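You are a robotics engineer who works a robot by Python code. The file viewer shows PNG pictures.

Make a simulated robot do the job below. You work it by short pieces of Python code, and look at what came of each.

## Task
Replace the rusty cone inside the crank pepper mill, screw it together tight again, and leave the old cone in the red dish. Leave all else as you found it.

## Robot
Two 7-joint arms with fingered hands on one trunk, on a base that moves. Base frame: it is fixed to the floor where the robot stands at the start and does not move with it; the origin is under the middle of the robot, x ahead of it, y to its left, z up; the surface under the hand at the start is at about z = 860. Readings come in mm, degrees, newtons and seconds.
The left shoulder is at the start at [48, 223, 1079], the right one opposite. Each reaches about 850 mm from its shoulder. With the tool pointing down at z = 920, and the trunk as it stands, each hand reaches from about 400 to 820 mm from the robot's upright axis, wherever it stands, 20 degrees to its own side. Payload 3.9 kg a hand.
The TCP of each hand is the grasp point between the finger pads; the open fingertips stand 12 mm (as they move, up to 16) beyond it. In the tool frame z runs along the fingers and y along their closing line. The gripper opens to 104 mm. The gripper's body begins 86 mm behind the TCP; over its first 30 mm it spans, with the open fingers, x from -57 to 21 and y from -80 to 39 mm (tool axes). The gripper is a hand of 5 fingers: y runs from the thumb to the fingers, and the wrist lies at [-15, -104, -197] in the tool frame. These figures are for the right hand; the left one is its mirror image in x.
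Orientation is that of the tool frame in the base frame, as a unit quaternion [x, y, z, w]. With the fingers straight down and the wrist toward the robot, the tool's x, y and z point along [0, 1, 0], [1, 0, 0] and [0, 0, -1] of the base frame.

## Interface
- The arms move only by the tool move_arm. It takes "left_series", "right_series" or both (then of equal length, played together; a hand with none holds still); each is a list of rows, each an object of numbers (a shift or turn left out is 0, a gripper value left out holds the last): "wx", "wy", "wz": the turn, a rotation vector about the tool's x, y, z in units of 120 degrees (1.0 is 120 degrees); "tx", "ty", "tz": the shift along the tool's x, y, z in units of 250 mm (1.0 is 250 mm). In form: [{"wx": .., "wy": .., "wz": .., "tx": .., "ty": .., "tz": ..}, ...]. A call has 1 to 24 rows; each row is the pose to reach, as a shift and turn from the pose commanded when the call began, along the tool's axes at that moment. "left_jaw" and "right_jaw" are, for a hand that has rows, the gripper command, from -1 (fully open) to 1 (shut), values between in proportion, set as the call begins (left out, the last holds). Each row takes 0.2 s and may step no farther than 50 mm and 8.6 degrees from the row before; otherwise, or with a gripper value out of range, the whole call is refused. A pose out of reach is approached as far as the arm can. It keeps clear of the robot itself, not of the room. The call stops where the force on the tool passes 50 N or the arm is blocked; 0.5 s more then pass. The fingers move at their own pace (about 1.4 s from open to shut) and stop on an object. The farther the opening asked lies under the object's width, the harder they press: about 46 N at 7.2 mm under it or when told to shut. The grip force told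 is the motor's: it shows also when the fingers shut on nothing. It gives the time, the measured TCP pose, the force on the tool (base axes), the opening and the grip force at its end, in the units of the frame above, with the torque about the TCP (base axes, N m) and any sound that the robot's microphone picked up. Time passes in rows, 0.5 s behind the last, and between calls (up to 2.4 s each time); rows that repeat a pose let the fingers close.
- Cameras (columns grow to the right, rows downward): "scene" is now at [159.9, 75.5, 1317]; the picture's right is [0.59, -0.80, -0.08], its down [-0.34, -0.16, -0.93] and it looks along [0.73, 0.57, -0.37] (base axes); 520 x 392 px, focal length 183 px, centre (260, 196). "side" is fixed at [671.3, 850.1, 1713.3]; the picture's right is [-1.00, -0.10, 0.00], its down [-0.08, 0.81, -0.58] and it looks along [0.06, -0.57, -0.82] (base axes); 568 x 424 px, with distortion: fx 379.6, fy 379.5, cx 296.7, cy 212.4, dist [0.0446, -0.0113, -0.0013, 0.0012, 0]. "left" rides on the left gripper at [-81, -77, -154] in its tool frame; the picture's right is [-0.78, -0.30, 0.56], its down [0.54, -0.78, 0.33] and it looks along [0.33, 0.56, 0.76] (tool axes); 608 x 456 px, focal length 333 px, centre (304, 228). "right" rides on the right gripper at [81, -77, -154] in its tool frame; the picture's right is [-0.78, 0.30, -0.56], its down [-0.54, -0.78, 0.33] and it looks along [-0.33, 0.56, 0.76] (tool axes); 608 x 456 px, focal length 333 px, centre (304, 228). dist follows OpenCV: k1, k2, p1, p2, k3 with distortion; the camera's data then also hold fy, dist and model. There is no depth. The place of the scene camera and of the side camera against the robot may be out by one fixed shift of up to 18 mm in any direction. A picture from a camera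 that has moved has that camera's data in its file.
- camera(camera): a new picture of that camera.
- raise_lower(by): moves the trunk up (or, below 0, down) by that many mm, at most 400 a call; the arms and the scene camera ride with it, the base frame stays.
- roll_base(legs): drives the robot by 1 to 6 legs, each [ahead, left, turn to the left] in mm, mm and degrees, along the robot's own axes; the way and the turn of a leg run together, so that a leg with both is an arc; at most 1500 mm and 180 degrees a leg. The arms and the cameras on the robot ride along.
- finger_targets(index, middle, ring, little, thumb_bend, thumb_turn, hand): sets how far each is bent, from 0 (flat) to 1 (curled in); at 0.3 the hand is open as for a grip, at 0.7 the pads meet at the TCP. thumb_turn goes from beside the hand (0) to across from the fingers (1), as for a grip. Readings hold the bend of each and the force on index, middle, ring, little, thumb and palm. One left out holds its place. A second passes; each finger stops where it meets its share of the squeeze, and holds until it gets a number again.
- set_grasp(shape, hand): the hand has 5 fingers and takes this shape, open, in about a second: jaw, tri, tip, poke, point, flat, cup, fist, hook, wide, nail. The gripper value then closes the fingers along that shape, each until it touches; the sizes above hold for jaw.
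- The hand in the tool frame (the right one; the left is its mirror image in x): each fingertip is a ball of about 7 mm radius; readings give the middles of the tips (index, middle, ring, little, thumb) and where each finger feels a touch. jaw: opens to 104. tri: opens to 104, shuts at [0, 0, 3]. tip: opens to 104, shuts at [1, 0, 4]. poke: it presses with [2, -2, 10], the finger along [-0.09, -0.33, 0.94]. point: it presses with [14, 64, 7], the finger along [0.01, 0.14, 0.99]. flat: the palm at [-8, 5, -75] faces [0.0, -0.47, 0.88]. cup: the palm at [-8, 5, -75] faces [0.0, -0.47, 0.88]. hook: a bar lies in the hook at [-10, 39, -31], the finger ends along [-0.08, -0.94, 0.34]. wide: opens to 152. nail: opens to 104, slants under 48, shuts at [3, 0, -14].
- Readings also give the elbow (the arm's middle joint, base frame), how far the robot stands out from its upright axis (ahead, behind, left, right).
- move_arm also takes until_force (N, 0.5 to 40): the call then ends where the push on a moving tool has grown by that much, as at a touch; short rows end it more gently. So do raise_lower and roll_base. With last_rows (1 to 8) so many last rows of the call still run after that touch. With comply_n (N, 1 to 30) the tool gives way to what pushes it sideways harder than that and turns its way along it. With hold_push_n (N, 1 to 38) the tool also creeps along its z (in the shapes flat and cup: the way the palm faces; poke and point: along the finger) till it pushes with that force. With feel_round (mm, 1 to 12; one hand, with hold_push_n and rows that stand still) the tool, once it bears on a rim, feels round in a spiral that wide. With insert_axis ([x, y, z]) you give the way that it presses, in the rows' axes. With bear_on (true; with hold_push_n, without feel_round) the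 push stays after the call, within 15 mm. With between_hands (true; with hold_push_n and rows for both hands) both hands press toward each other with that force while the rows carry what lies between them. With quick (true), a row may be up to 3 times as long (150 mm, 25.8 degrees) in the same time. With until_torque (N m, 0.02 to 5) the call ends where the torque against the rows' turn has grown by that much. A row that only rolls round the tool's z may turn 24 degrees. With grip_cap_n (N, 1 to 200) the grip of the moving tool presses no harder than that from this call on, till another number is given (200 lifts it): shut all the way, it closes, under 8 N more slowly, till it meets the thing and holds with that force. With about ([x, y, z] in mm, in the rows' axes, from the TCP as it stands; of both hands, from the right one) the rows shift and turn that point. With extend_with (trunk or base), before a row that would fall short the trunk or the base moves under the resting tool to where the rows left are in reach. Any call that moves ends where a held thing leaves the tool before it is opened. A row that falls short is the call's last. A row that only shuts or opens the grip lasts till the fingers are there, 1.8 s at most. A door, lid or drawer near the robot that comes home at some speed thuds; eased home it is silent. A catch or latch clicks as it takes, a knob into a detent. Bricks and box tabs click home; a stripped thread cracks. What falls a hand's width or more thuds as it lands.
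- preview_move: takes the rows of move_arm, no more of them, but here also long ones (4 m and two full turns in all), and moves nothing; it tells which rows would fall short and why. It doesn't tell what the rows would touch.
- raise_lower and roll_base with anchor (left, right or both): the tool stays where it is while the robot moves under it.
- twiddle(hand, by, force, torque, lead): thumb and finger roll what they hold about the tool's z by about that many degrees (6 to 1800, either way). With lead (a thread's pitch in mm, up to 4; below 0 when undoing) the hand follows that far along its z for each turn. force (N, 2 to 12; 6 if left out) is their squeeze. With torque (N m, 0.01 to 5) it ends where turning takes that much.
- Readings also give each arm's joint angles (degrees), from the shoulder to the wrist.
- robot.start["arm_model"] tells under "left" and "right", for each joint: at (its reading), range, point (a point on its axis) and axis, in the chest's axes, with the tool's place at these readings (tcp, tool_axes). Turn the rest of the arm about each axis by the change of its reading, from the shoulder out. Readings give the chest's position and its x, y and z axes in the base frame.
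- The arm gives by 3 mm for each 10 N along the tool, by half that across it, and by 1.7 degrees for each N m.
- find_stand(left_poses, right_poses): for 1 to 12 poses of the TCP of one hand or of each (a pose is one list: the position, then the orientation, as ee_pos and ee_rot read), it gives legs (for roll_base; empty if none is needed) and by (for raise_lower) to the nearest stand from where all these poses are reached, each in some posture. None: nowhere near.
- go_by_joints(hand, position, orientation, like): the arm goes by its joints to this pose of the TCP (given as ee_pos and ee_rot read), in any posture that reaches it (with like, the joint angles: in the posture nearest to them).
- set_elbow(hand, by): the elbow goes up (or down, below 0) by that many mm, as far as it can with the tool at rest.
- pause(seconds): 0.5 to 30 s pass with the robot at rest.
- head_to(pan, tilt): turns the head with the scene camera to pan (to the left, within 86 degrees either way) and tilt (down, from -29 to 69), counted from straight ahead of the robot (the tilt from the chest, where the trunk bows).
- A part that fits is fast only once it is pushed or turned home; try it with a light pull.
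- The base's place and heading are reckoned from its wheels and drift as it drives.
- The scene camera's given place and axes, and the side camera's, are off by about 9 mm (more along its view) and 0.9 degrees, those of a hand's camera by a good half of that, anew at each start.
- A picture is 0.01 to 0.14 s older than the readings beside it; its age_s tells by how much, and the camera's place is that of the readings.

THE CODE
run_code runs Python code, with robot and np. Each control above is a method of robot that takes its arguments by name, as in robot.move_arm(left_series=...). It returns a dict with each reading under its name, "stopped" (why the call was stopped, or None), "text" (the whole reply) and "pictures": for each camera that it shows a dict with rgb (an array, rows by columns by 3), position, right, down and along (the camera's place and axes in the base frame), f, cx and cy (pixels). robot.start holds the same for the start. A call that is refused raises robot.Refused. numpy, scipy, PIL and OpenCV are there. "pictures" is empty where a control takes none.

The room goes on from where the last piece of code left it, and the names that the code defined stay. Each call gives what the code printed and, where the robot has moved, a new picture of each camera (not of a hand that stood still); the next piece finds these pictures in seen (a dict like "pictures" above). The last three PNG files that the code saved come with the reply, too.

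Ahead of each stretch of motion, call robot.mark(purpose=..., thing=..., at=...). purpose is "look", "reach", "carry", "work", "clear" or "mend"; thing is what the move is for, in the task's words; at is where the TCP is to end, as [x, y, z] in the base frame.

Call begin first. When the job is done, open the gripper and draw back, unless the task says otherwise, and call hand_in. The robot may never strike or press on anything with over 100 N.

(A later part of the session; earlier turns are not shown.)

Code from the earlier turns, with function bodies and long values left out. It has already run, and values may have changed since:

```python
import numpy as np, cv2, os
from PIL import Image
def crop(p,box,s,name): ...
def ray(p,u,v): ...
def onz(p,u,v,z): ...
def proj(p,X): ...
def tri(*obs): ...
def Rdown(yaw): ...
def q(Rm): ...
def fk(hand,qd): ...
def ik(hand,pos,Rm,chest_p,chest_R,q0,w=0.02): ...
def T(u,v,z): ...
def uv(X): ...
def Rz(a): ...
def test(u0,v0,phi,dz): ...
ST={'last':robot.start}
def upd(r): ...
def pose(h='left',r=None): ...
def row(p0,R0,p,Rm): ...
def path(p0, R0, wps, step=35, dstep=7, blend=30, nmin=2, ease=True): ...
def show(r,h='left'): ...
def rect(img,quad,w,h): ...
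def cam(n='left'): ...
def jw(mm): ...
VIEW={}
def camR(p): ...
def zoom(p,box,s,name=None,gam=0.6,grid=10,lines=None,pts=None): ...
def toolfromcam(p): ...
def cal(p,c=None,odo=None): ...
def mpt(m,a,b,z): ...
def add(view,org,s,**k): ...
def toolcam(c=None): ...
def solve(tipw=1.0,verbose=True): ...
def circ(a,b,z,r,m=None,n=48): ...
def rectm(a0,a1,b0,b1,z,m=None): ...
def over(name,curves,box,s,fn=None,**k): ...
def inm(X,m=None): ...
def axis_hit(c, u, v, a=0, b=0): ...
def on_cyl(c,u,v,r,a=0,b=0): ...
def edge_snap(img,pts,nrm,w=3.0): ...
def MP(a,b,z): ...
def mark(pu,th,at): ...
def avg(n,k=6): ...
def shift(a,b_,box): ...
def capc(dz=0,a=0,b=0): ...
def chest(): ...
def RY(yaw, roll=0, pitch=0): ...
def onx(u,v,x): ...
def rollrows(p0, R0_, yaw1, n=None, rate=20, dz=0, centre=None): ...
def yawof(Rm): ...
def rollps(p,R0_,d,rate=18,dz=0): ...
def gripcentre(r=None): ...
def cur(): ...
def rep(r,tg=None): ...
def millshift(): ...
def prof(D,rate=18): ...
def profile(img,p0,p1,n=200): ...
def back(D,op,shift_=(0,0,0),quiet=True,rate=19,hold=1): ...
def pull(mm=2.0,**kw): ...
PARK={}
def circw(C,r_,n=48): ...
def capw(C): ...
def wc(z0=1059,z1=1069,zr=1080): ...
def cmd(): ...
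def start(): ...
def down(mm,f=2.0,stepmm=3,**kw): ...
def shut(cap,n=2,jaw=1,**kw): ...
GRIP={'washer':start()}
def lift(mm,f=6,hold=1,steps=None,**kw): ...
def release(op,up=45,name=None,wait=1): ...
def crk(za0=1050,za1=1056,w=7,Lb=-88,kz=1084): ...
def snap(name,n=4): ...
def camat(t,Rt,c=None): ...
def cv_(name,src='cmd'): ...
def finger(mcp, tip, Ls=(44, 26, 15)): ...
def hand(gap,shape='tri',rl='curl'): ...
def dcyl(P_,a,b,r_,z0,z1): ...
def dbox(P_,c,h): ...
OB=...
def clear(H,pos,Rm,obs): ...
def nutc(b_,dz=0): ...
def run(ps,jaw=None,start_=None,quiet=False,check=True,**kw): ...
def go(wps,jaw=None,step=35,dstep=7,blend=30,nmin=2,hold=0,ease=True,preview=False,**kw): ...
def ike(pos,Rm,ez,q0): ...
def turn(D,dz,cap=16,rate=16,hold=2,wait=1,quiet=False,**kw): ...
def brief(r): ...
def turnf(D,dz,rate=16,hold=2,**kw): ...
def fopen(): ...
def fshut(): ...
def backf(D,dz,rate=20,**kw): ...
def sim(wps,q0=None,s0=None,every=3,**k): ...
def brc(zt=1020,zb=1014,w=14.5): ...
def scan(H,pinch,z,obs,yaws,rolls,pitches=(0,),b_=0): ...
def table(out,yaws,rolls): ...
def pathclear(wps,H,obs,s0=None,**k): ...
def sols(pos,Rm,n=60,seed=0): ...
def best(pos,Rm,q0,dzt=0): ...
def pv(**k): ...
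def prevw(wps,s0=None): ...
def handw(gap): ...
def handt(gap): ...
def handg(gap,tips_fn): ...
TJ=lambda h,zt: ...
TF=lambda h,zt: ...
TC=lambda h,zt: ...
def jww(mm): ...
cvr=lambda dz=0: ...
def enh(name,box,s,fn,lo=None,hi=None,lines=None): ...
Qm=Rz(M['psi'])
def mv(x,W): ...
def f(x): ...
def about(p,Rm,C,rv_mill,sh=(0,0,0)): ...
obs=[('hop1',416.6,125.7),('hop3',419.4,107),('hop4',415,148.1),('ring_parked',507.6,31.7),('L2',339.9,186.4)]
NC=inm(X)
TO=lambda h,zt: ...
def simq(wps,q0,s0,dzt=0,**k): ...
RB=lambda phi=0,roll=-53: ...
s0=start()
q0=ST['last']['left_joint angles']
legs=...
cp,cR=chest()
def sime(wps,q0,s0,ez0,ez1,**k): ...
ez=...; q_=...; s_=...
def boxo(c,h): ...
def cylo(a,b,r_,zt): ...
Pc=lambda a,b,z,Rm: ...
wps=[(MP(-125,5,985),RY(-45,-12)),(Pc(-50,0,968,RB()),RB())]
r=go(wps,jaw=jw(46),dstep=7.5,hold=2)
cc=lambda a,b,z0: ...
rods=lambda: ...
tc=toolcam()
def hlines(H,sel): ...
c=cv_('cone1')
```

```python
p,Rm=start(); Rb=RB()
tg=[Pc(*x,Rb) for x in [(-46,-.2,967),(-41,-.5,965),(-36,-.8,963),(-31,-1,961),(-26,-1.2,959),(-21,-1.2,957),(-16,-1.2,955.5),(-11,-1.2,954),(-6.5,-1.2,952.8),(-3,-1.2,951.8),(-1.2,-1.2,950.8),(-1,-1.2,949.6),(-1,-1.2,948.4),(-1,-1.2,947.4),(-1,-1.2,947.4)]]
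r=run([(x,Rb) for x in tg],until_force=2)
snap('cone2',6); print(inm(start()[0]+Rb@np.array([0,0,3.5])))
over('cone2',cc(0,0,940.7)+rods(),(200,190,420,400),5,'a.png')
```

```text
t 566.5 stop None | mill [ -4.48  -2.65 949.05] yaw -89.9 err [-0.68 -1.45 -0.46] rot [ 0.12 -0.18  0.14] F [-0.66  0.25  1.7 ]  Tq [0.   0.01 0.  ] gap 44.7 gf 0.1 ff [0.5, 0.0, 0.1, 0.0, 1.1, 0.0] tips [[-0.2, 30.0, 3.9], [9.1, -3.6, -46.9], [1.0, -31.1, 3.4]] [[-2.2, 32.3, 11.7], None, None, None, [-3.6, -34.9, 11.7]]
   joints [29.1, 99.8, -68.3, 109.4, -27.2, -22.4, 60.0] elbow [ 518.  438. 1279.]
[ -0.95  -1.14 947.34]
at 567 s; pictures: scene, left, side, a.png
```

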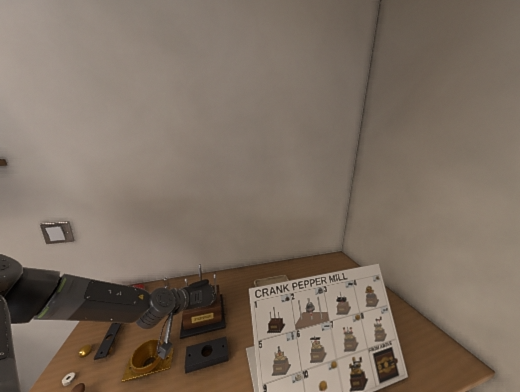

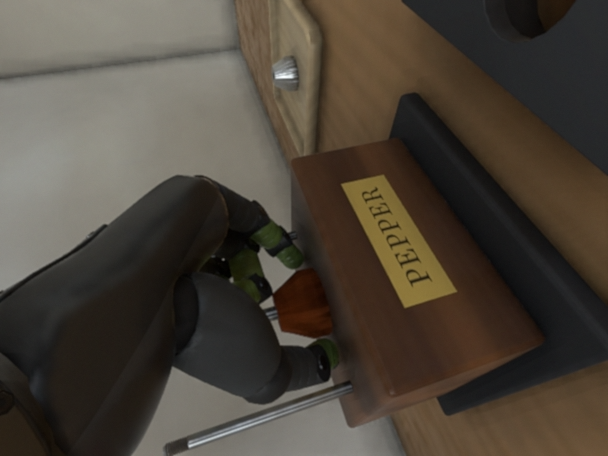

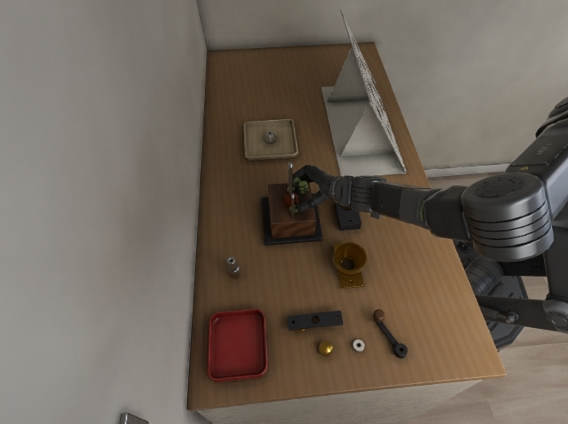

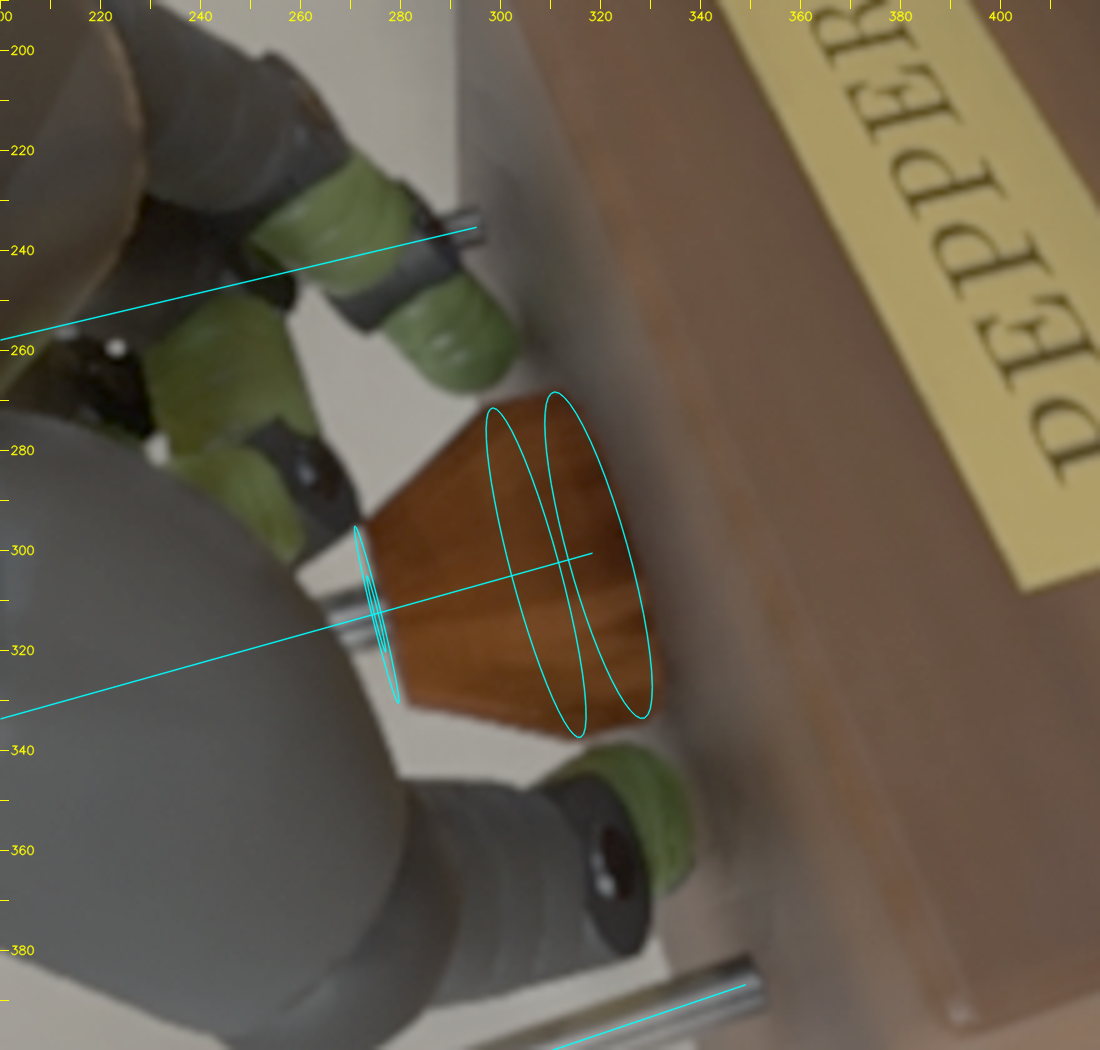

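```python
p,Rm=start(); p2=p+Qm@np.array([0.8,0,0])
r=run([(p2,Rm)]*3,jaw=1,grip_cap_n=12); snap('cone3',6); GRIP['cone']=start()
mark('carry','rusty cone',MP(115,285,876))
r=lift(45,f=5,hold=2); snap('cone4',6); dz=start()[0][2]-GRIP['cone'][0][2]
over('cone3',cc(0,0,939.8)+rods(),(200,190,420,400),5,'a.png')
over('cone4',cc(0,0,939.8+dz)+rods(),(200,190,420,400),5,'b.png')
```

```text
t 567.7 stop None | mill [ -2.67  -0.89 949.33] yaw -89.8 err [ 0.27  0.25 -0.12] rot [ 0.1  -0.14  0.17] F [-0.59  0.13  1.3 ] Fm [-0.22 -0.08  1.12] Tq [-0.01 -0.01  0.01] gap 33.8 gf 5.6 ff [6.3, 0.0, 0.0, 0.1, 5.2, 0.1] tips [[0.3, 23.9, 4.2], [9.1, -3.5, -51.4], [-0.3, -27.7, 3.1]] [[-0.6, 19.7, 5.7], None, None, None, [1.0, -22.2, 5.3]]
   joints [29.2, 99.9, -68.4, 109.3, -27.4, -22.2, 60.2] elbow [ 518.  438. 1279.]
t 570.7 stop None | mill [ -2.89  -1.87 993.02] yaw -89.8 err [ 0.03 -0.76 -1.38] rot [0.14 0.01 0.24] F [ 0.92  1.44 -1.1 ] Fm [ 0.67  0.07 -1.4 ] Tq [-0.   -0.01 -0.02] gap 34.5 gf 12.0 ff [9.8, 0.0, 0.0, 0.0, 9.9, 0.0] tips [[0.0, 23.1, 3.2], [9.1, -1.9, -58.4], [0.5, -25.9, 3.1]] [[-0.5, 19.5, 3.0], None, None, None, [0.8, -20.4, 3.8]]
   joints [26.8, 105.6, -61.8, 112.8, -17.5, -19.8, 54.2] elbow [ 506.  447. 1308.]
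at 571 s; pictures: scene, left, side, a.png, b.png
```

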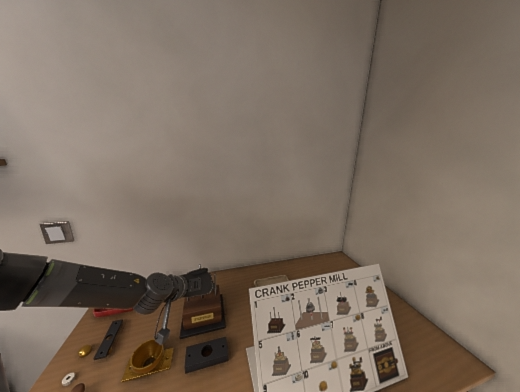

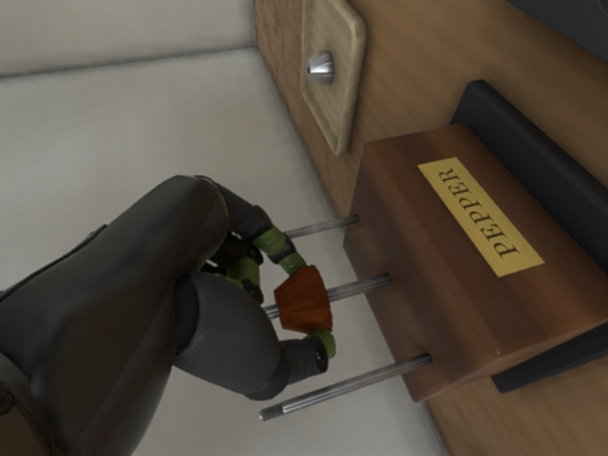

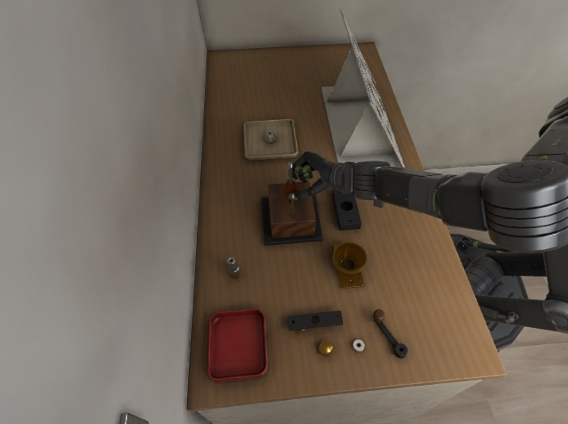

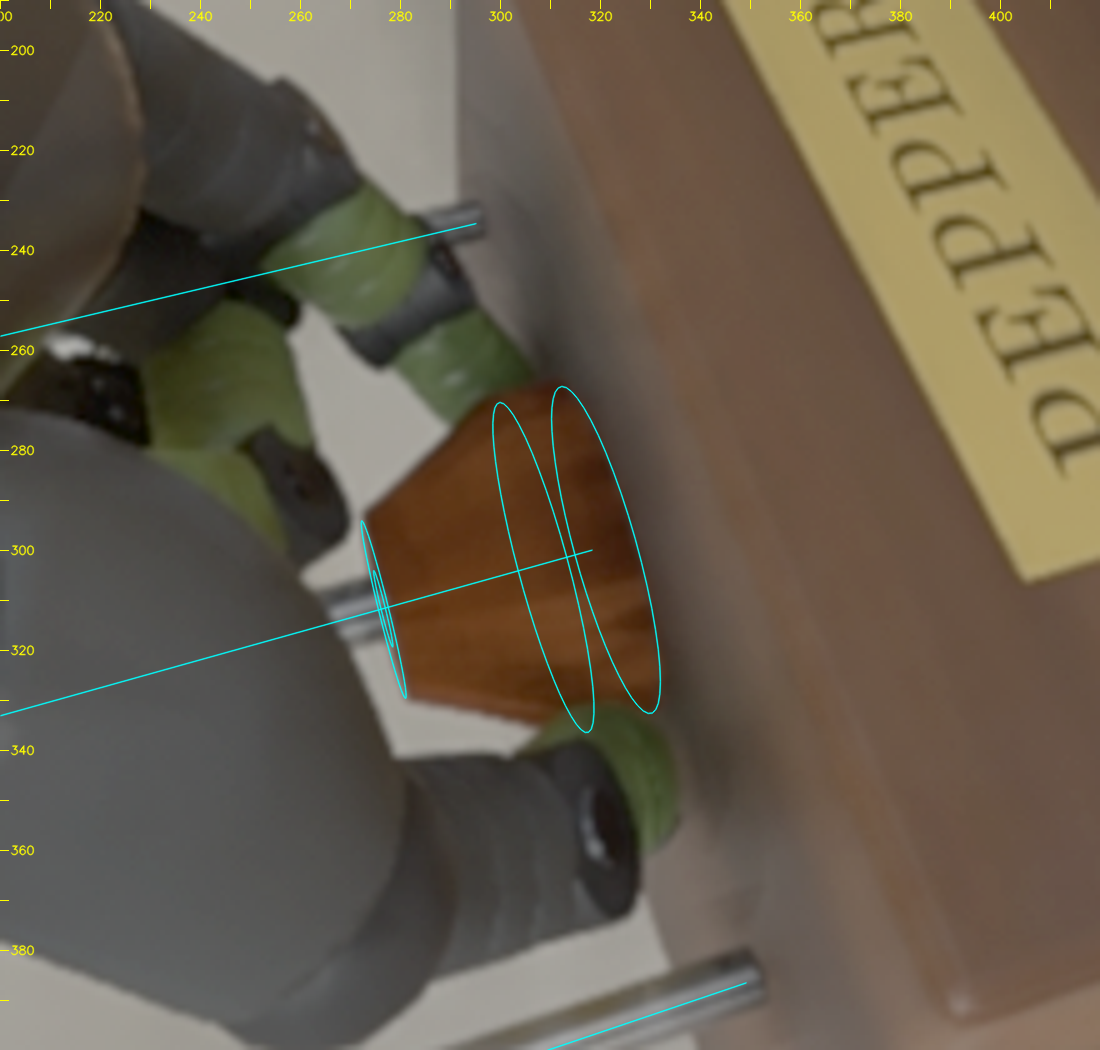

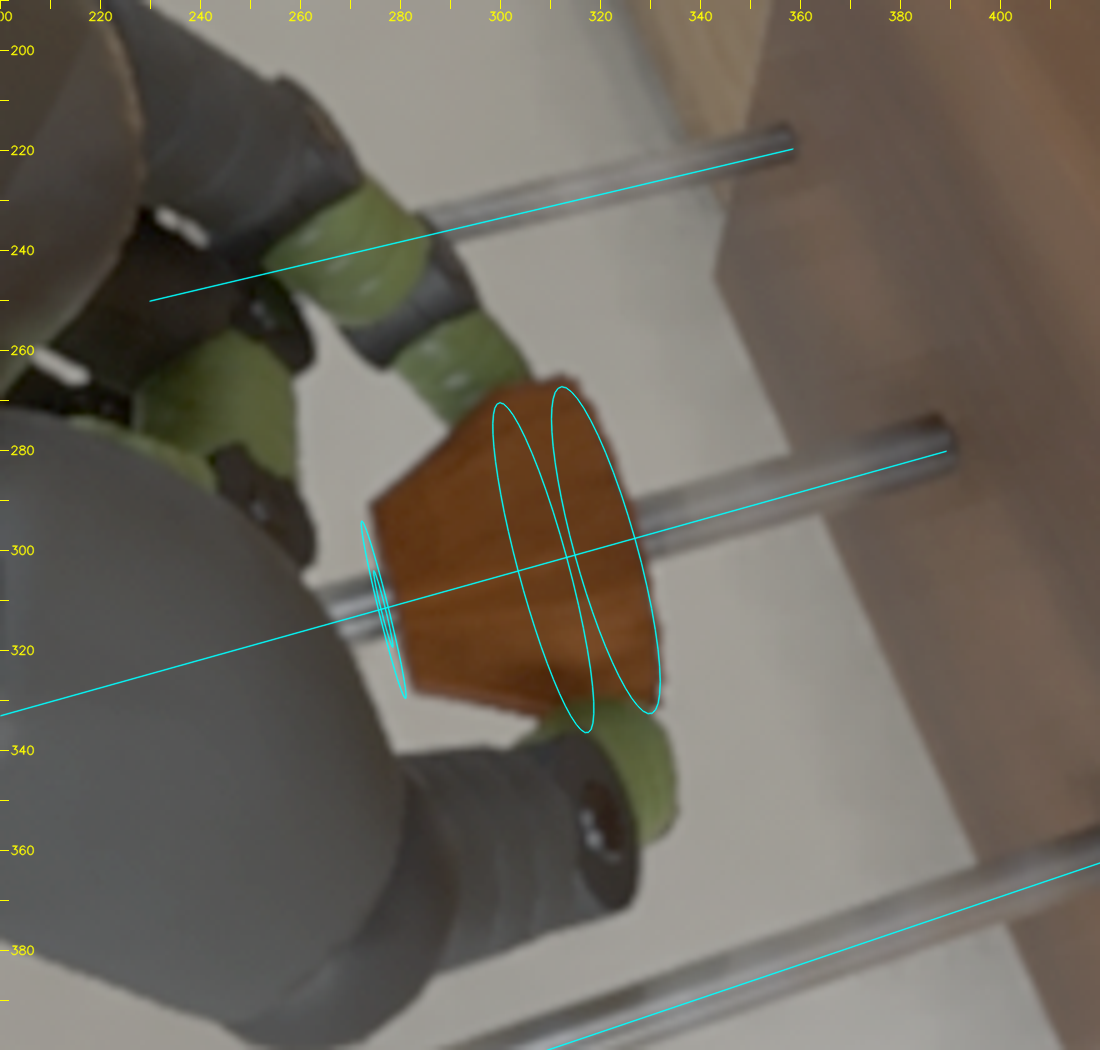

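```python
r=lift(101,f=5,hold=2); snap('cone5',8); dz=start()[0][2]-GRIP['cone'][0][2]; print(dz)
over('cone5',cc(0,0,939.8+dz)+rods()+[circ(0,0,1078,4)],(240,230,400,370),7,'a.png'); millshift()
c=cv_('ring_parked')
dish=[onz(cv_('sl_parked'),*pt,880) for pt in ((283,327),(306,440))]; print([inm(x).round(0) for x in dish])
s_=avg('side',3); off=proj(s_,MP(-74,74,866))-np.array([321.5,240]); print(off)
for pt in ((209,312),(262,310),(268,377),(209,381),(238,345)): print(inm(onz(s_,*(np.array(pt)+off),878)).round(0))
```

```text
t 575.7 stop None | mill [  -2.8    -2.04 1095.57] yaw -89.8 err [ 0.22 -0.95  0.12] rot [0.13 0.05 0.25] F [ 0.16  0.27 -2.1 ] Fm [ 0.03  0.06 -1.44] Tq [ 0.05  0.02 -0.03] gap 33.8 gf 11.8 ff [10.0, 0.1, 0.0, 0.0, 10.0, 0.0] tips [[0.0, 23.1, 3.2], [9.1, -1.9, -58.4], [0.5, -25.9, 3.1]] [[-0.4, 18.4, 3.4], None, None, None, [0.5, -21.4, 4.0]]
   joints [19.0, 120.9, -47.3, 116.8, -1.7, -12.9, 51.6] elbow [ 475.  442. 1388.]
146.04999999999995
mill shift px [-0.07  0.02  1.  ] [-0.01  0.03  0.93]
[array([184., 233., 880.]), array([ 93., 240., 880.])]
[0.38 4.56]
[208. 237. 878.]
[ 89. 246. 878.]
[ 85. 387. 878.]
[205. 380. 878.]
[145. 317. 878.]
at 576 s; pictures: scene, left, side, a.png
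```

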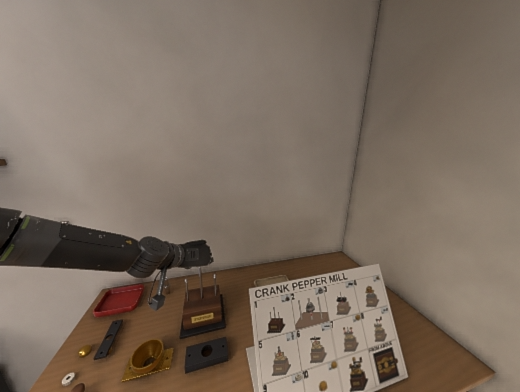

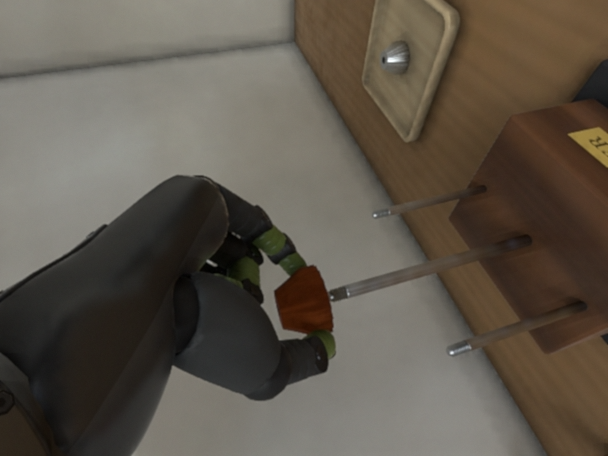

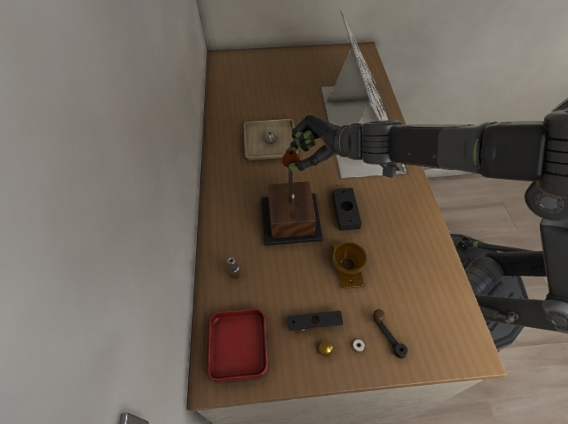

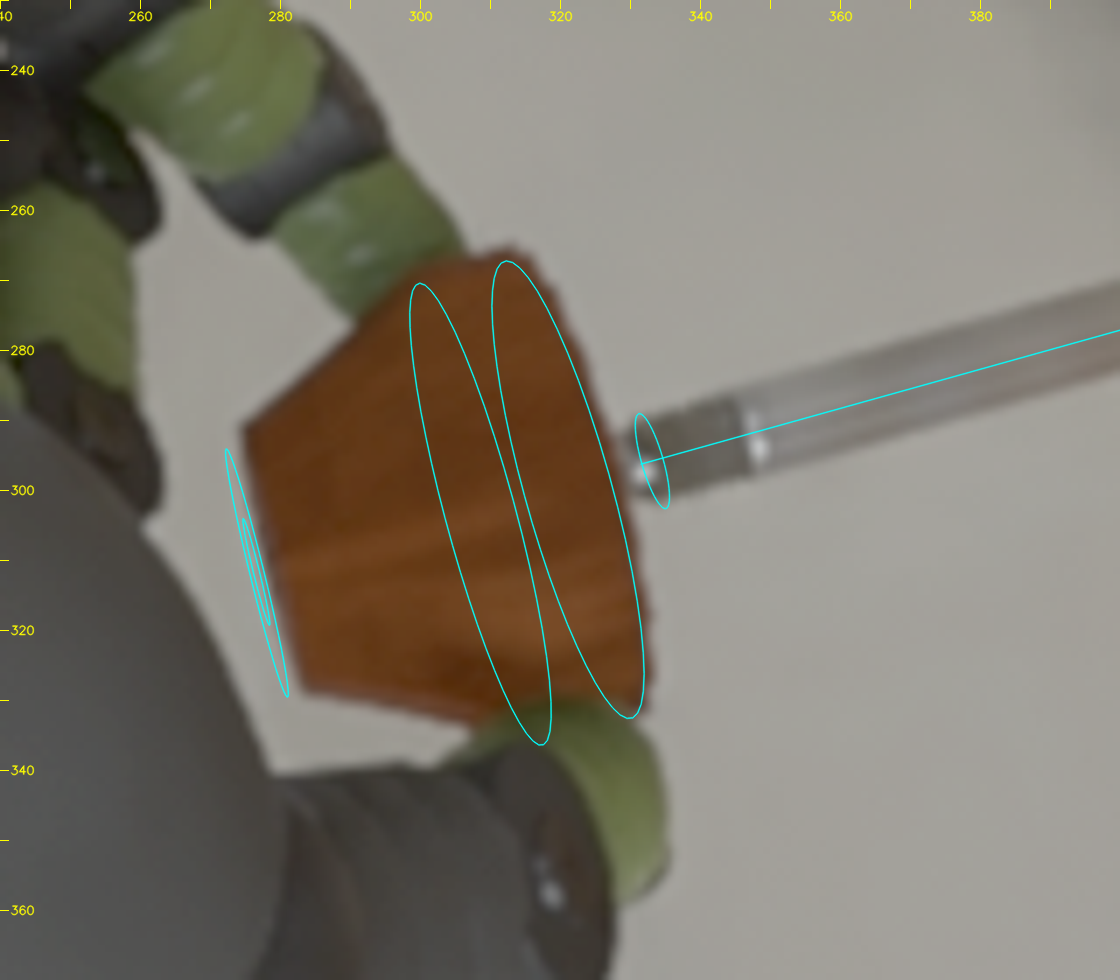

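```python
OB['bridgeP']=boxo((-25,286.4,871),(60,14.5,10.5)); OB['capP']=cylo(-39,345,15,884); OB['knob']=cylo(-160,292,12,910)
OB['dish']=lambda P: np.hypot(np.abs(np.maximum(np.abs(P[:,0]-146)-60,np.abs(P[:,1]-313)-71)),np.maximum(P[:,2]-881,0))-2
p,Rm=start(); GRIP['cone_up']=(p,Rm); Rd=RB(40)
mark('carry','rusty cone',Pc(142,318,873,Rd))
wps=[(p+[0,0,16],Rm),(MP(45,150,1090),RB(18)),(Pc(142,318,950,Rd),Rd),(Pc(142,318,884,Rd),Rd)]
pathclear(wps+[(Pc(142,318,872,Rd),Rd)],handg(50,TO),['rodL','rodR','box','hopP','sleevePark','bridgeP','capP','knob','dish'],blend=[8,50,30,5])
pathclear(wps+[(Pc(142,318,872,Rd),Rd)],handg(50,TO)[-16:],['hopP','bridgeP','capP','knob','table'],blend=[8,50,30,5])
qq=sim(wps,blend=[8,50,30]); go(wps,blend=[8,50,30],preview=True)
```

```text
min clear ((2.1, 'dish', 'thumb'), array([140., 316., 874.]))
min clear ((3.3, 'bridgeP', 'cam'), array([140., 316., 874.]))
   [  -2.    1. 1109.] [ 19. 123. -46. 116.  -1. -10.  52.] 0.0 [ 466.  439. 1399.]
   [  26.   89. 1099.] [ 29. 124. -60. 112.  -3. -11.  54.] 0.0 [ 446.  463. 1391.]
   [  59.  174. 1069.] [ 37. 121. -72. 104.  -5. -12.  56.] 0.0 [ 445.  480. 1365.]
   [  98.  244. 1012.] [ 47. 112. -85.  90. -10. -13.  60.] 0.0 [ 466.  484. 1313.]
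   [136. 310. 952.] [  61.  102. -104.   71.  -20.  -12.   73.] 0.0 [ 494.  470. 1259.]
   [140. 316. 886.] [  69.   93. -126.   61.  -49.  -18.  112.] 0.0 [ 524.  438. 1227.]
16 every row is in reach
at 576 s; pictures: scene, side
```

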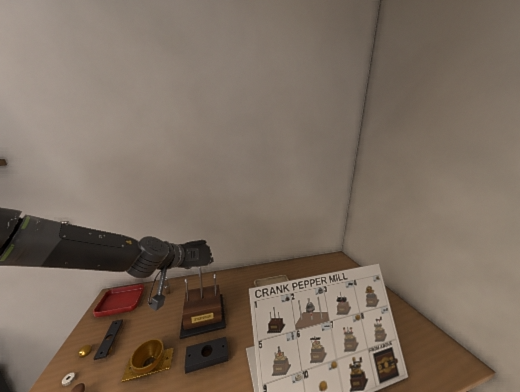

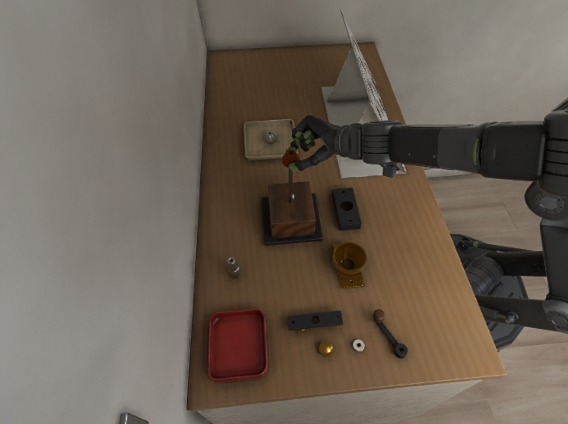

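```python
Rd=RB(54)
mark('carry','rusty cone',Pc(148,322,873,Rd))
wps=[(p+[0,0,16],Rm),(MP(45,150,1090),RB(24)),(Pc(148,322,950,Rd),Rd),(Pc(148,322,886,Rd),Rd)]
res=pathclear(wps+[(Pc(148,322,872,Rd),Rd)],handg(50,TO),['rodL','rodR','box','hopP','sleevePark','bridgeP','capP','knob','dish'],blend=[8,50,30,5])
res2=pathclear(wps+[(Pc(148,322,872,Rd),Rd)],handg(50,TO),['rodL','box','hopP','sleevePark','bridgeP','capP','knob'],blend=[8,50,30,5])
if min(x[0][0] for x in res2)>12:
    r=go(wps,blend=[8,50,30],step=32,hold=1)
    r=down(20,f=1.6,stepmm=2); snap('cone_down')
```

```text
min clear ((5.0, 'dish', 'thumb'), array([146., 320., 874.]))
min clear ((34.8, 'bridgeP', 'cam'), array([146., 320., 874.]))
t 580.3 stop None | mill [145.48 319.11 887.42] yaw -36.2 err [-0.88 -0.63 -0.68] rot [-0.03  0.29 -0.2 ] F [ 0.05 -0.73 -0.9 ]  Tq [-0.02 -0.01 -0.01] gap 33.8 gf 11.7 ff [9.7, 0.0, 0.0, 0.0, 9.7, 0.0] tips [[0.0, 23.1, 3.2], [9.1, -1.9, -58.4], [0.5, -25.9, 3.1]] [[-0.7, 18.0, 2.8], None, None, None, [1.0, -19.8, 4.0]]
   joints [23.2, 90.6, -75.9, 62.4, -2.2, -23.7, 72.4] elbow [ 534.  426. 1226.]
t 582.8 stop stopped in row 10 (left hand): the force on the tool changed by as much as was asked; the commanded pose now lies on the row's line, as far along as the tool got | mill [147.01 320.59 874.22] yaw -36.2 err [0.75 0.89 6.02] rot [-0.08  0.2  -0.16] F [ 0.52 -0.42  0.4 ]  Tq [-0.01 -0.01  0.  ] gap 33.9 gf 11.8 ff [9.8, 0.0, 0.1, 0.0, 10.0, 0.0] tips [[0.0, 23.1, 3.2], [9.1, -1.9, -58.4], [0.5, -25.9, 3.1]] [[-1.0, 17.6, 3.0], None, None, None, [1.0, -19.9, 4.0]]
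   > stopped in row 10 (left hand): the force on the tool changed by as much as was asked; the commanded pose now lies on the row's line, as far along as the tool got
   joints [22.7, 88.3, -76.0, 59.4, -4.2, -23.0, 74.3] elbow [ 536.  422. 1212.]
at 583 s; pictures: scene, left, side
```

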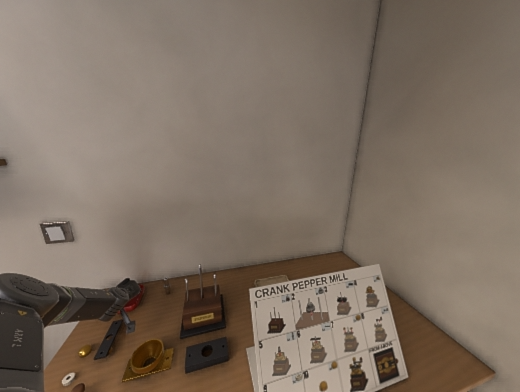

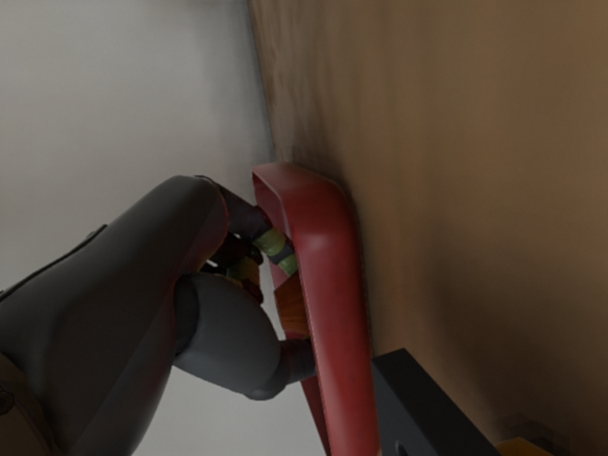

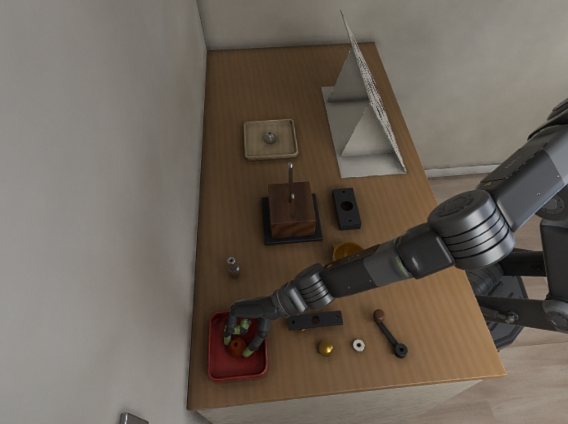

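```python
PARK['oldcone']=start(); mark('clear','rusty cone',PARK['oldcone'][0]+[0,0,60])
r=release(50,up=60,name='cone_left',wait=2)
# sheet as a point cloud (table frame)
SH=[T(430+75*t,v,862+303*t) for t in np.linspace(0,1,25) for v in np.linspace(15,-420,35)]
SH+=[T((621*(1-t)+490*t)*s+(435*(1-t)+490*t)*(1-s),v,862+240*t) for t in np.linspace(0,1,20) for s in np.linspace(0,1,12) for v in (-77,-328)]
SH=np.array([inm(x) for x in SH]); from scipy.spatial import cKDTree; KT=cKDTree(SH)
OB['sheet']=lambda P: KT.query(P)[0]
def armclear(Q,obs):
    out=[]
    for q in Q:
        e=inm(T(*q[8:11]));w=inm(T(*q[11:14]));sh=inm(T(264,236,1241))
        Pn=np.array([w+(e-w)*t for t in np.linspace(0,1,10)]+[e+(sh-e)*t for t in np.linspace(0,1,8)]); rr=np.r_[np.linspace(42,65,10),[70]*8]
        out.append(min((round(float((OB[o](Pn)-rr).min())),o) for o in obs))
    return min(out)
s0=start(); q0=ST['last']['left_joint angles']
Rt=RB(-10); Pt=Pc(37.1,-301.3,874,Rt); pre=Pt+Qm@np.array([-35,6,32.])
ways={'front':[(MP(70,270,990),RB(40)),(MP(-90,120,1010),RB(15)),(MP(-110,-90,1000),RB(-5)),(MP(-30,-260,960),Rt),(pre,Rt)],
      'over':[(MP(110,250,1080),RB(40)),(MP(70,50,1130),RB(15)),(MP(50,-180,1110),RB(-5)),(MP(15,-285,990),Rt),(pre,Rt)]}
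for k,w in ways.items():
    Q=simq(w+[(Pt,Rt)],q0,s0,blend=45); print(k); print(Q[::3].round(0).astype(int)); print(Q[-1].round(0), armclear(Q,['sheet']),armclear(Q,['rod','rodL','rodR']))
    pathclear(w,handg(50,TO),['rod','rodL','rodR','box','hopP','sleevePark','ringP','sheet'],blend=45); prevw(w+[(Pt,Rt)],s0)
```

```text
t 585.3 stop None | mill [148.16 320.43 934.28] yaw -36.2 err [1.91 0.78 0.58] rot [ 0.01  0.3  -0.2 ] F [-0.15  0.24 -0.1 ]  Tq [ 0.   -0.04  0.  ] gap 49.8 gf 0.2 ff [0.0, 0.1, 0.1, 0.0, 0.1, 0.1] tips [[-1.0, 31.0, 3.4], [8.9, -3.0, -48.1], [0.1, -32.5, 3.4]] 
   joints [23.5, 96.7, -72.9, 67.5, 6.5, -23.1, 63.0] elbow [ 529.  437. 1259.]
front
[[  25   99  -75   72    2  -24   67    0  520  442 1271  745  399 1073]
 [  33  114  -83   98  -14  -27   76    0  474  471 1337  667  389 1118]
 [  37  121  -86  117  -24  -32   75    0  443  484 1361  593  356 1131]
 [  37  123  -86  132  -29  -36   71    0  433  486 1371  532  318 1139]
 [  31  114  -72  134  -18  -39   56    0  479  464 1341  528  246 1136]
 [  27   98  -56  130   -1  -38   32    0  523  437 1271  541  170 1130]
 [  36   77  -54  114   15  -39    6    0  554  379 1174  585   84 1110]
 [  47   60  -59   93   22  -34  -10    0  568  296 1124  635    3 1080]
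 [  51   48  -64   67   25  -20  -16    0  562  230 1098  688  -32 1014]]
[  52.   47.  -66.   63.   27.  -18.  -18.    0.  562.  223. 1098.  695.
  -33. 1007.] (72, 'sheet') (90, 'rodR')
min clear ((24.1, 'sheet', 'cam'), array([  -1., -295.,  908.]))
every row is in reach
--
over
[[  24   99  -72   70    6  -24   63    0  522  440 1269  753  398 1078]
 [  22  112  -67   86   10  -21   58    0  492  450 1342  726  382 1162]
 [  18  122  -59   96   12  -17   55    0  471  442 1392  703  344 1223]
 [  12  124  -48  103   13  -15   52    0  474  424 1410  689  286 1247]
 [   1  124  -32  104   15  -13   50    0  494  392 1416  686  219 1257]
 [ -17  125  -12  100   15  -13   50    0  527  343 1407  691  144 1248]
 [ -37  127    7   93   12  -12   51    0  556  286 1384  696   68 1226]
 [ -60  129   26   88    4  -18   56    0  582  235 1328  682    8 1154]
 [ -66  147    9   85  -26  -28  105   25  564  136 1332  661  -14 1087]
 [ -66  147    6   84  -32  -26  113   84  565  137 1332  673    0 1084]]
[ -66.  147.    6.   84.  -32.  -26.  113.   84.  565.  137. 1332.  673.
    0. 1084.] (71, 'sheet') (111, 'rodR')
min clear ((24.1, 'sheet', 'cam'), array([  -1., -295.,  908.]))
every row is in reach
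--
at 585 s; pictures: scene, left, side
```

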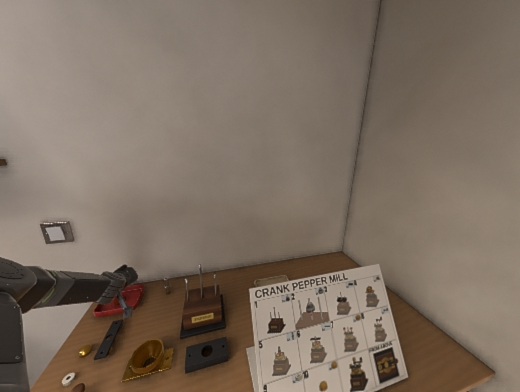

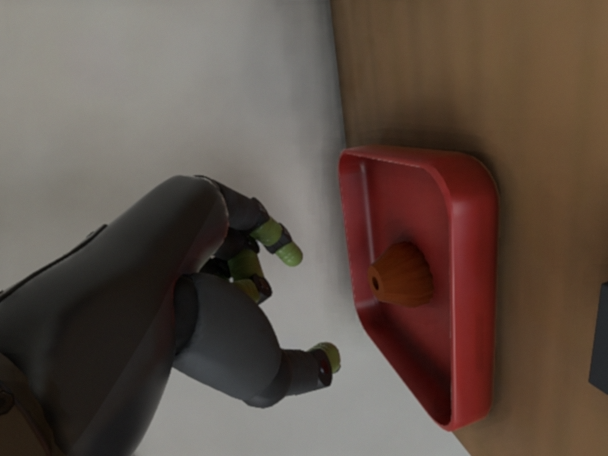

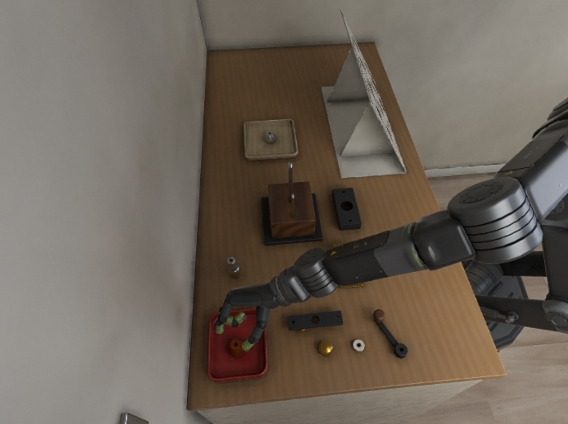

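```python
Rt=RB(-17); Pt=Pc(37.1,-301.3,874,Rt); pre=Pt+Qm@np.array([-24,7,36.])
w=[(MP(70,270,990),RB(40)),(MP(-85,120,1005),RB(15)),(MP(-100,-80,995),RB(-8)),(MP(-15,-245,965),Rt),(pre,Rt)]
Q=simq(w+[(Pt,Rt)],q0,s0,blend=45); print(Q[-1].round(0), armclear(Q,['sheet']),armclear(Q,['rod','rodL','rodR']),Q[:,5].max())
res=pathclear(w,handg(50,TO),['rod','rodL','rodR','box','hopP','sleevePark','ringP','sheet'],blend=45)
print(len(path(*s0,w,step=45,blend=45)))
if min(x[0][0] for x in res)>25:
    mark('reach','new cone',Pt)
    r=go(w,step=45,blend=45,hold=2); snap('new1',6)
    over('new1',cc(37.1,-301.3,866.5),(230,200,430,400),5.5,'a.png')
```

```text
[  58.   50.  -78.   61.   49.   -8.  -35.    0.  572.  225. 1121.  712.
  -18. 1007.] (105, 'sheet') (70, 'rodR') -8.341432591873751
min clear ((46.6, 'box', 'thumb'), array([ -82., -115.,  989.]))
20
t 590.6 stop None | mill [   9.52 -291.75  912.23] yaw -107.1 err [-0.91  1.74  0.13] rot [-0.03 -0.09 -0.13] F [ 0.09 -0.53 -0.3 ] Fm [-0.03 -0.13  0.21] Tq [ 0.    0.01 -0.02] gap 49.8 gf 0.0 ff [0.0, 0.0, 0.1, 0.0, 0.0, 0.0] tips [[-1.0, 31.0, 3.4], [8.9, -3.0, -48.1], [0.1, -32.5, 3.4]] 
   joints [46.3, 53.1, -56.3, 75.3, 42.8, -21.0, -38.4] elbow [ 563.  261. 1100.]
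at 591 s; pictures: scene, left, side, a.png
```

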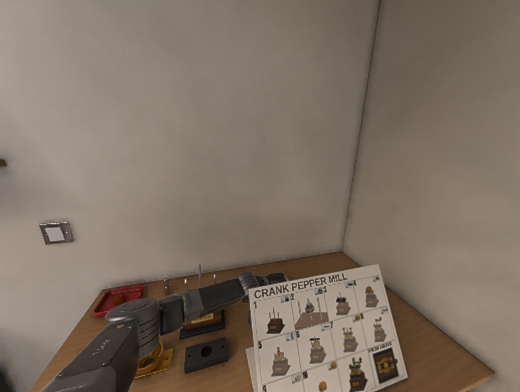

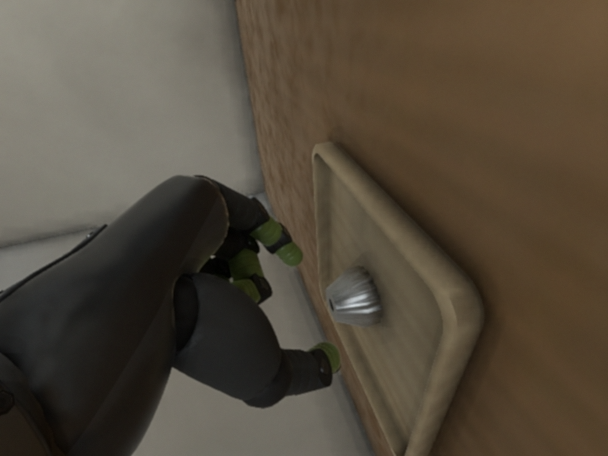

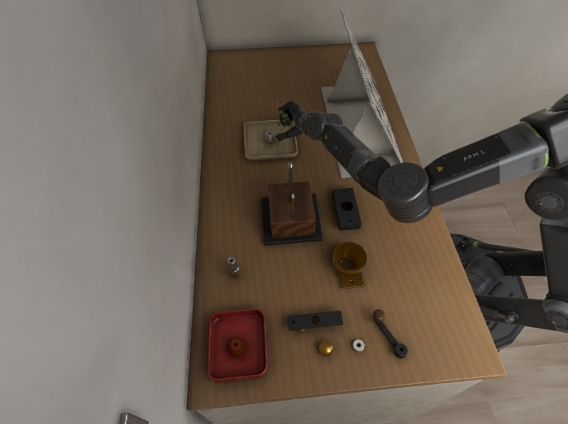

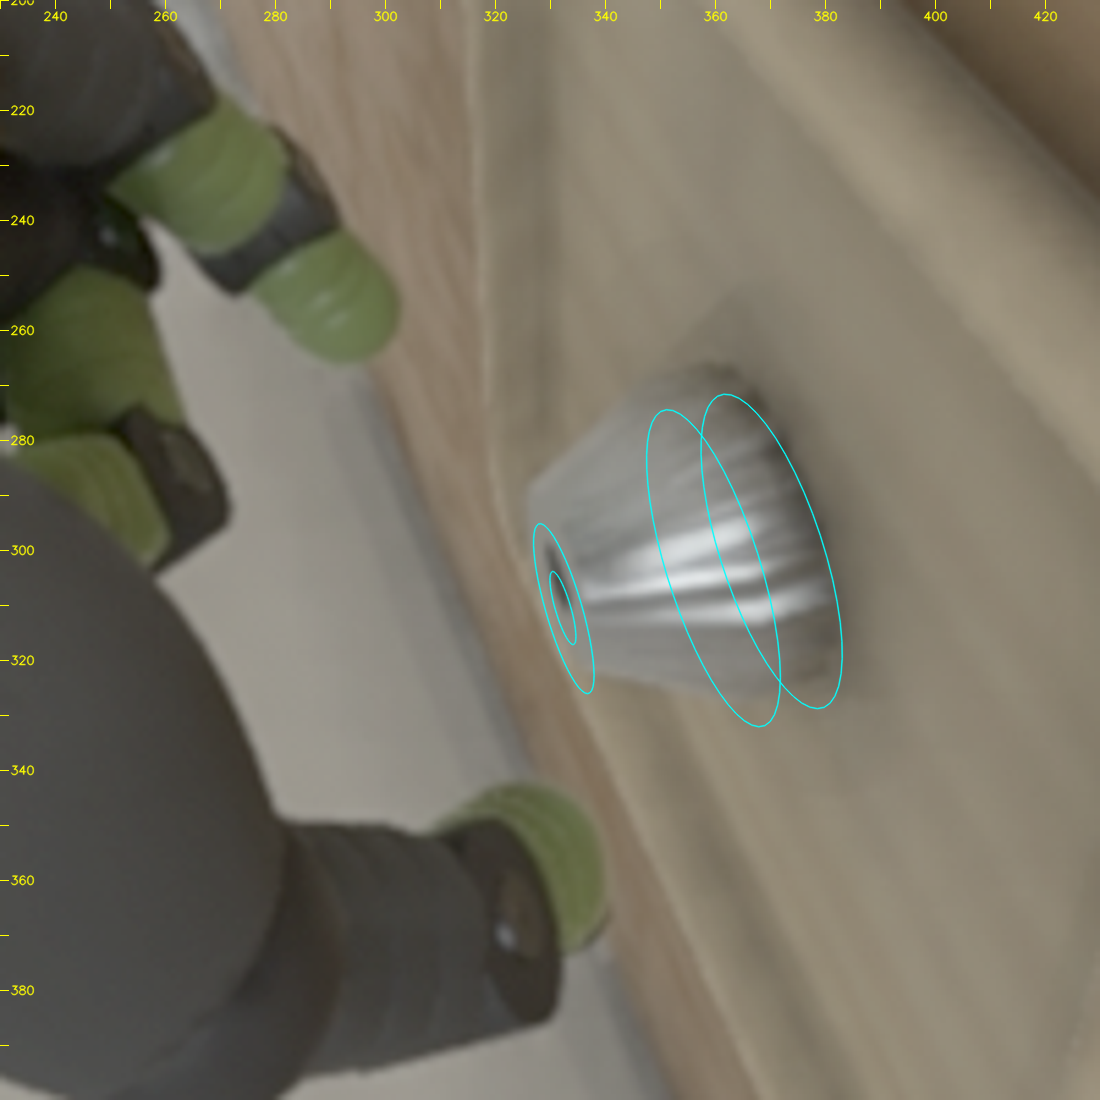

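```python
ims=[]
for n,cx,cy in (('cone1',299,105),('cone2',285,73),('cone4',319,68),('cone5',394,58),('nutR2',0,0),('new1',340,300)):
    if cx==0: cx,cy=proj(cv_(n),MP(37,-302,885)).round().astype(int)
    ims.append(zoom(VIEW[n],(cx-26,max(cy-26,0),cx+26,max(cy-26,0)+52),8,lines=[proj(cv_(n),circ(37.1,-301.3,892.5,10))]))
Image.fromarray(np.vstack([np.hstack(ims[:3]),np.hstack(ims[3:])])).save('a.png')
o,d=ray(cv_('new1'),331,305.3); o=inm(o); d=Qm.T@d; t=(NC-o)@d; print(o,d,o+t*d)
X,res=tri(*[(cv_(n),u,v) for n,u,v in obs+[('new1',331,305.3)]*4]); print(inm(X),res)
```

```text
[-136.31 -170.89  939.44] [ 0.77 -0.6  -0.21] [  34.92 -303.87  892.41]
[  37.45 -304.11  891.52] [1.9, 0.4, 0.5, 2.2, 1.6, 1.4, 1.4, 1.4, 1.4]
at 591 s; pictures: a.png
```

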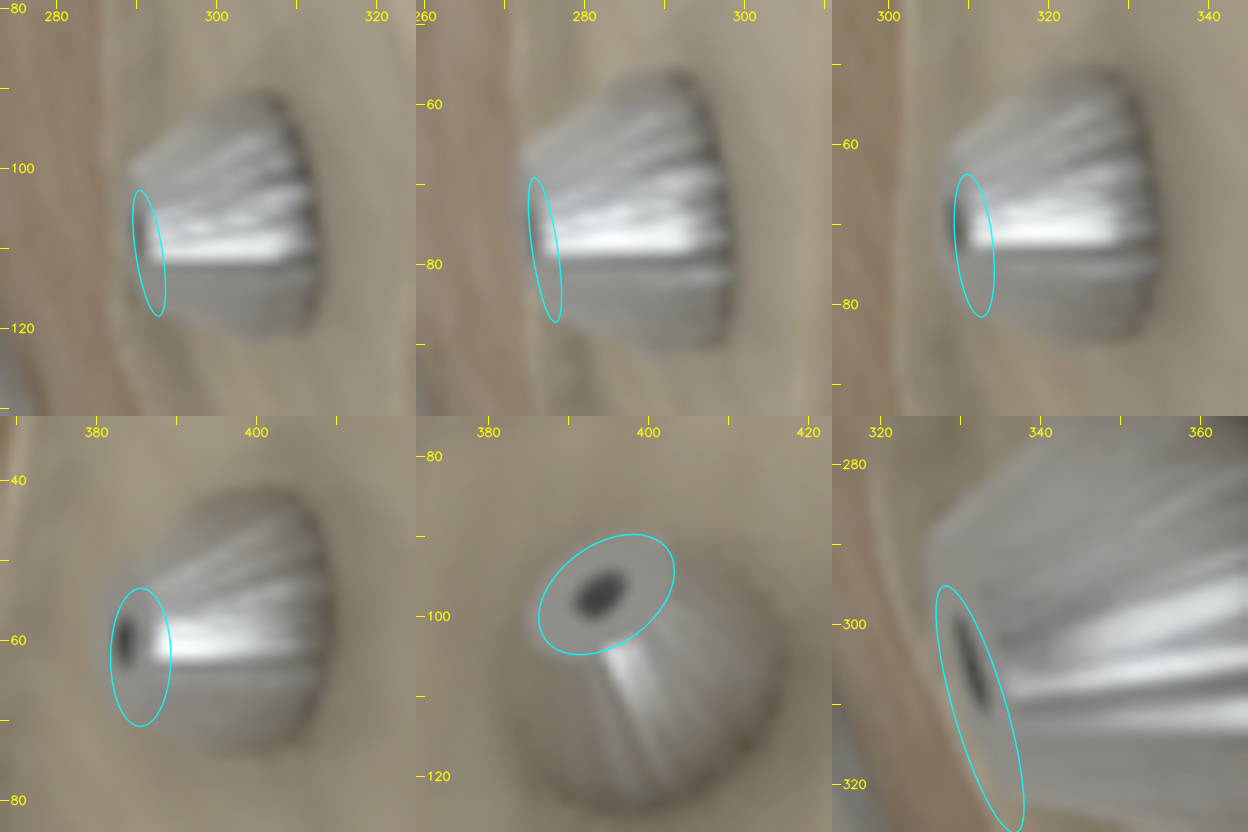

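```python
p,Rm=start(); Pt=Pc(35.3,-305.6,872.3,Rt)
D=Pt-p
fr=[(.1,.06),(.22,.15),(.35,.25),(.48,.35),(.6,.45),(.72,.55),(.83,.65),(.92,.74),(.98,.82),(1,.88),(1,.93),(1,.965),(1,1),(1,1.02),(1,1.02)]
mark('reach','new cone',Pt)
r=run([(p+D*[h,h,v],Rt) for h,v in fr],until_force=1.6)
snap('new2',8); print(inm(start()[0]+Rt@np.array([0,0,3.5])))
c3=cv_('cone3'); ref=[proj(c3,x) for x in cc(0,0,939.8)]
zoom(VIEW['new2'],(240,230,400,370),7,'a.png',lines=ref)
```

```text
t 594.0 stop stopped in row 14 (left hand): the force on the tool changed by as much as was asked; the commanded pose now lies on the row's line, as far along as the tool got | mill [  33.54 -303.73  874.66] yaw -107.0 err [0.92 1.05 1.01] rot [-0.05 -0.08 -0.  ] F [-0.35  0.28  1.6 ]  Tq [0.02 0.03 0.  ] gap 50.3 gf 0.0 ff [1.1, 0.0, 0.1, 0.0, 0.4, 0.1] tips [[0.2, 32.6, 3.4], [8.9, -3.0, -48.1], [1.4, -32.9, 3.1]] [[-3.1, 33.4, 11.3], None, None, None, [-2.8, -37.3, 12.2]]
   > stopped in row 14 (left hand): the force on the tool changed by as much as was asked; the commanded pose now lies on the row's line, as far along as the tool got
   joints [51.4, 48.0, -65.3, 61.4, 54.7, -12.4, -48.5] elbow [ 561.  226. 1103.]
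[  35.33 -305.56  873.14]
at 594 s; pictures: scene, left, side, a.png
```

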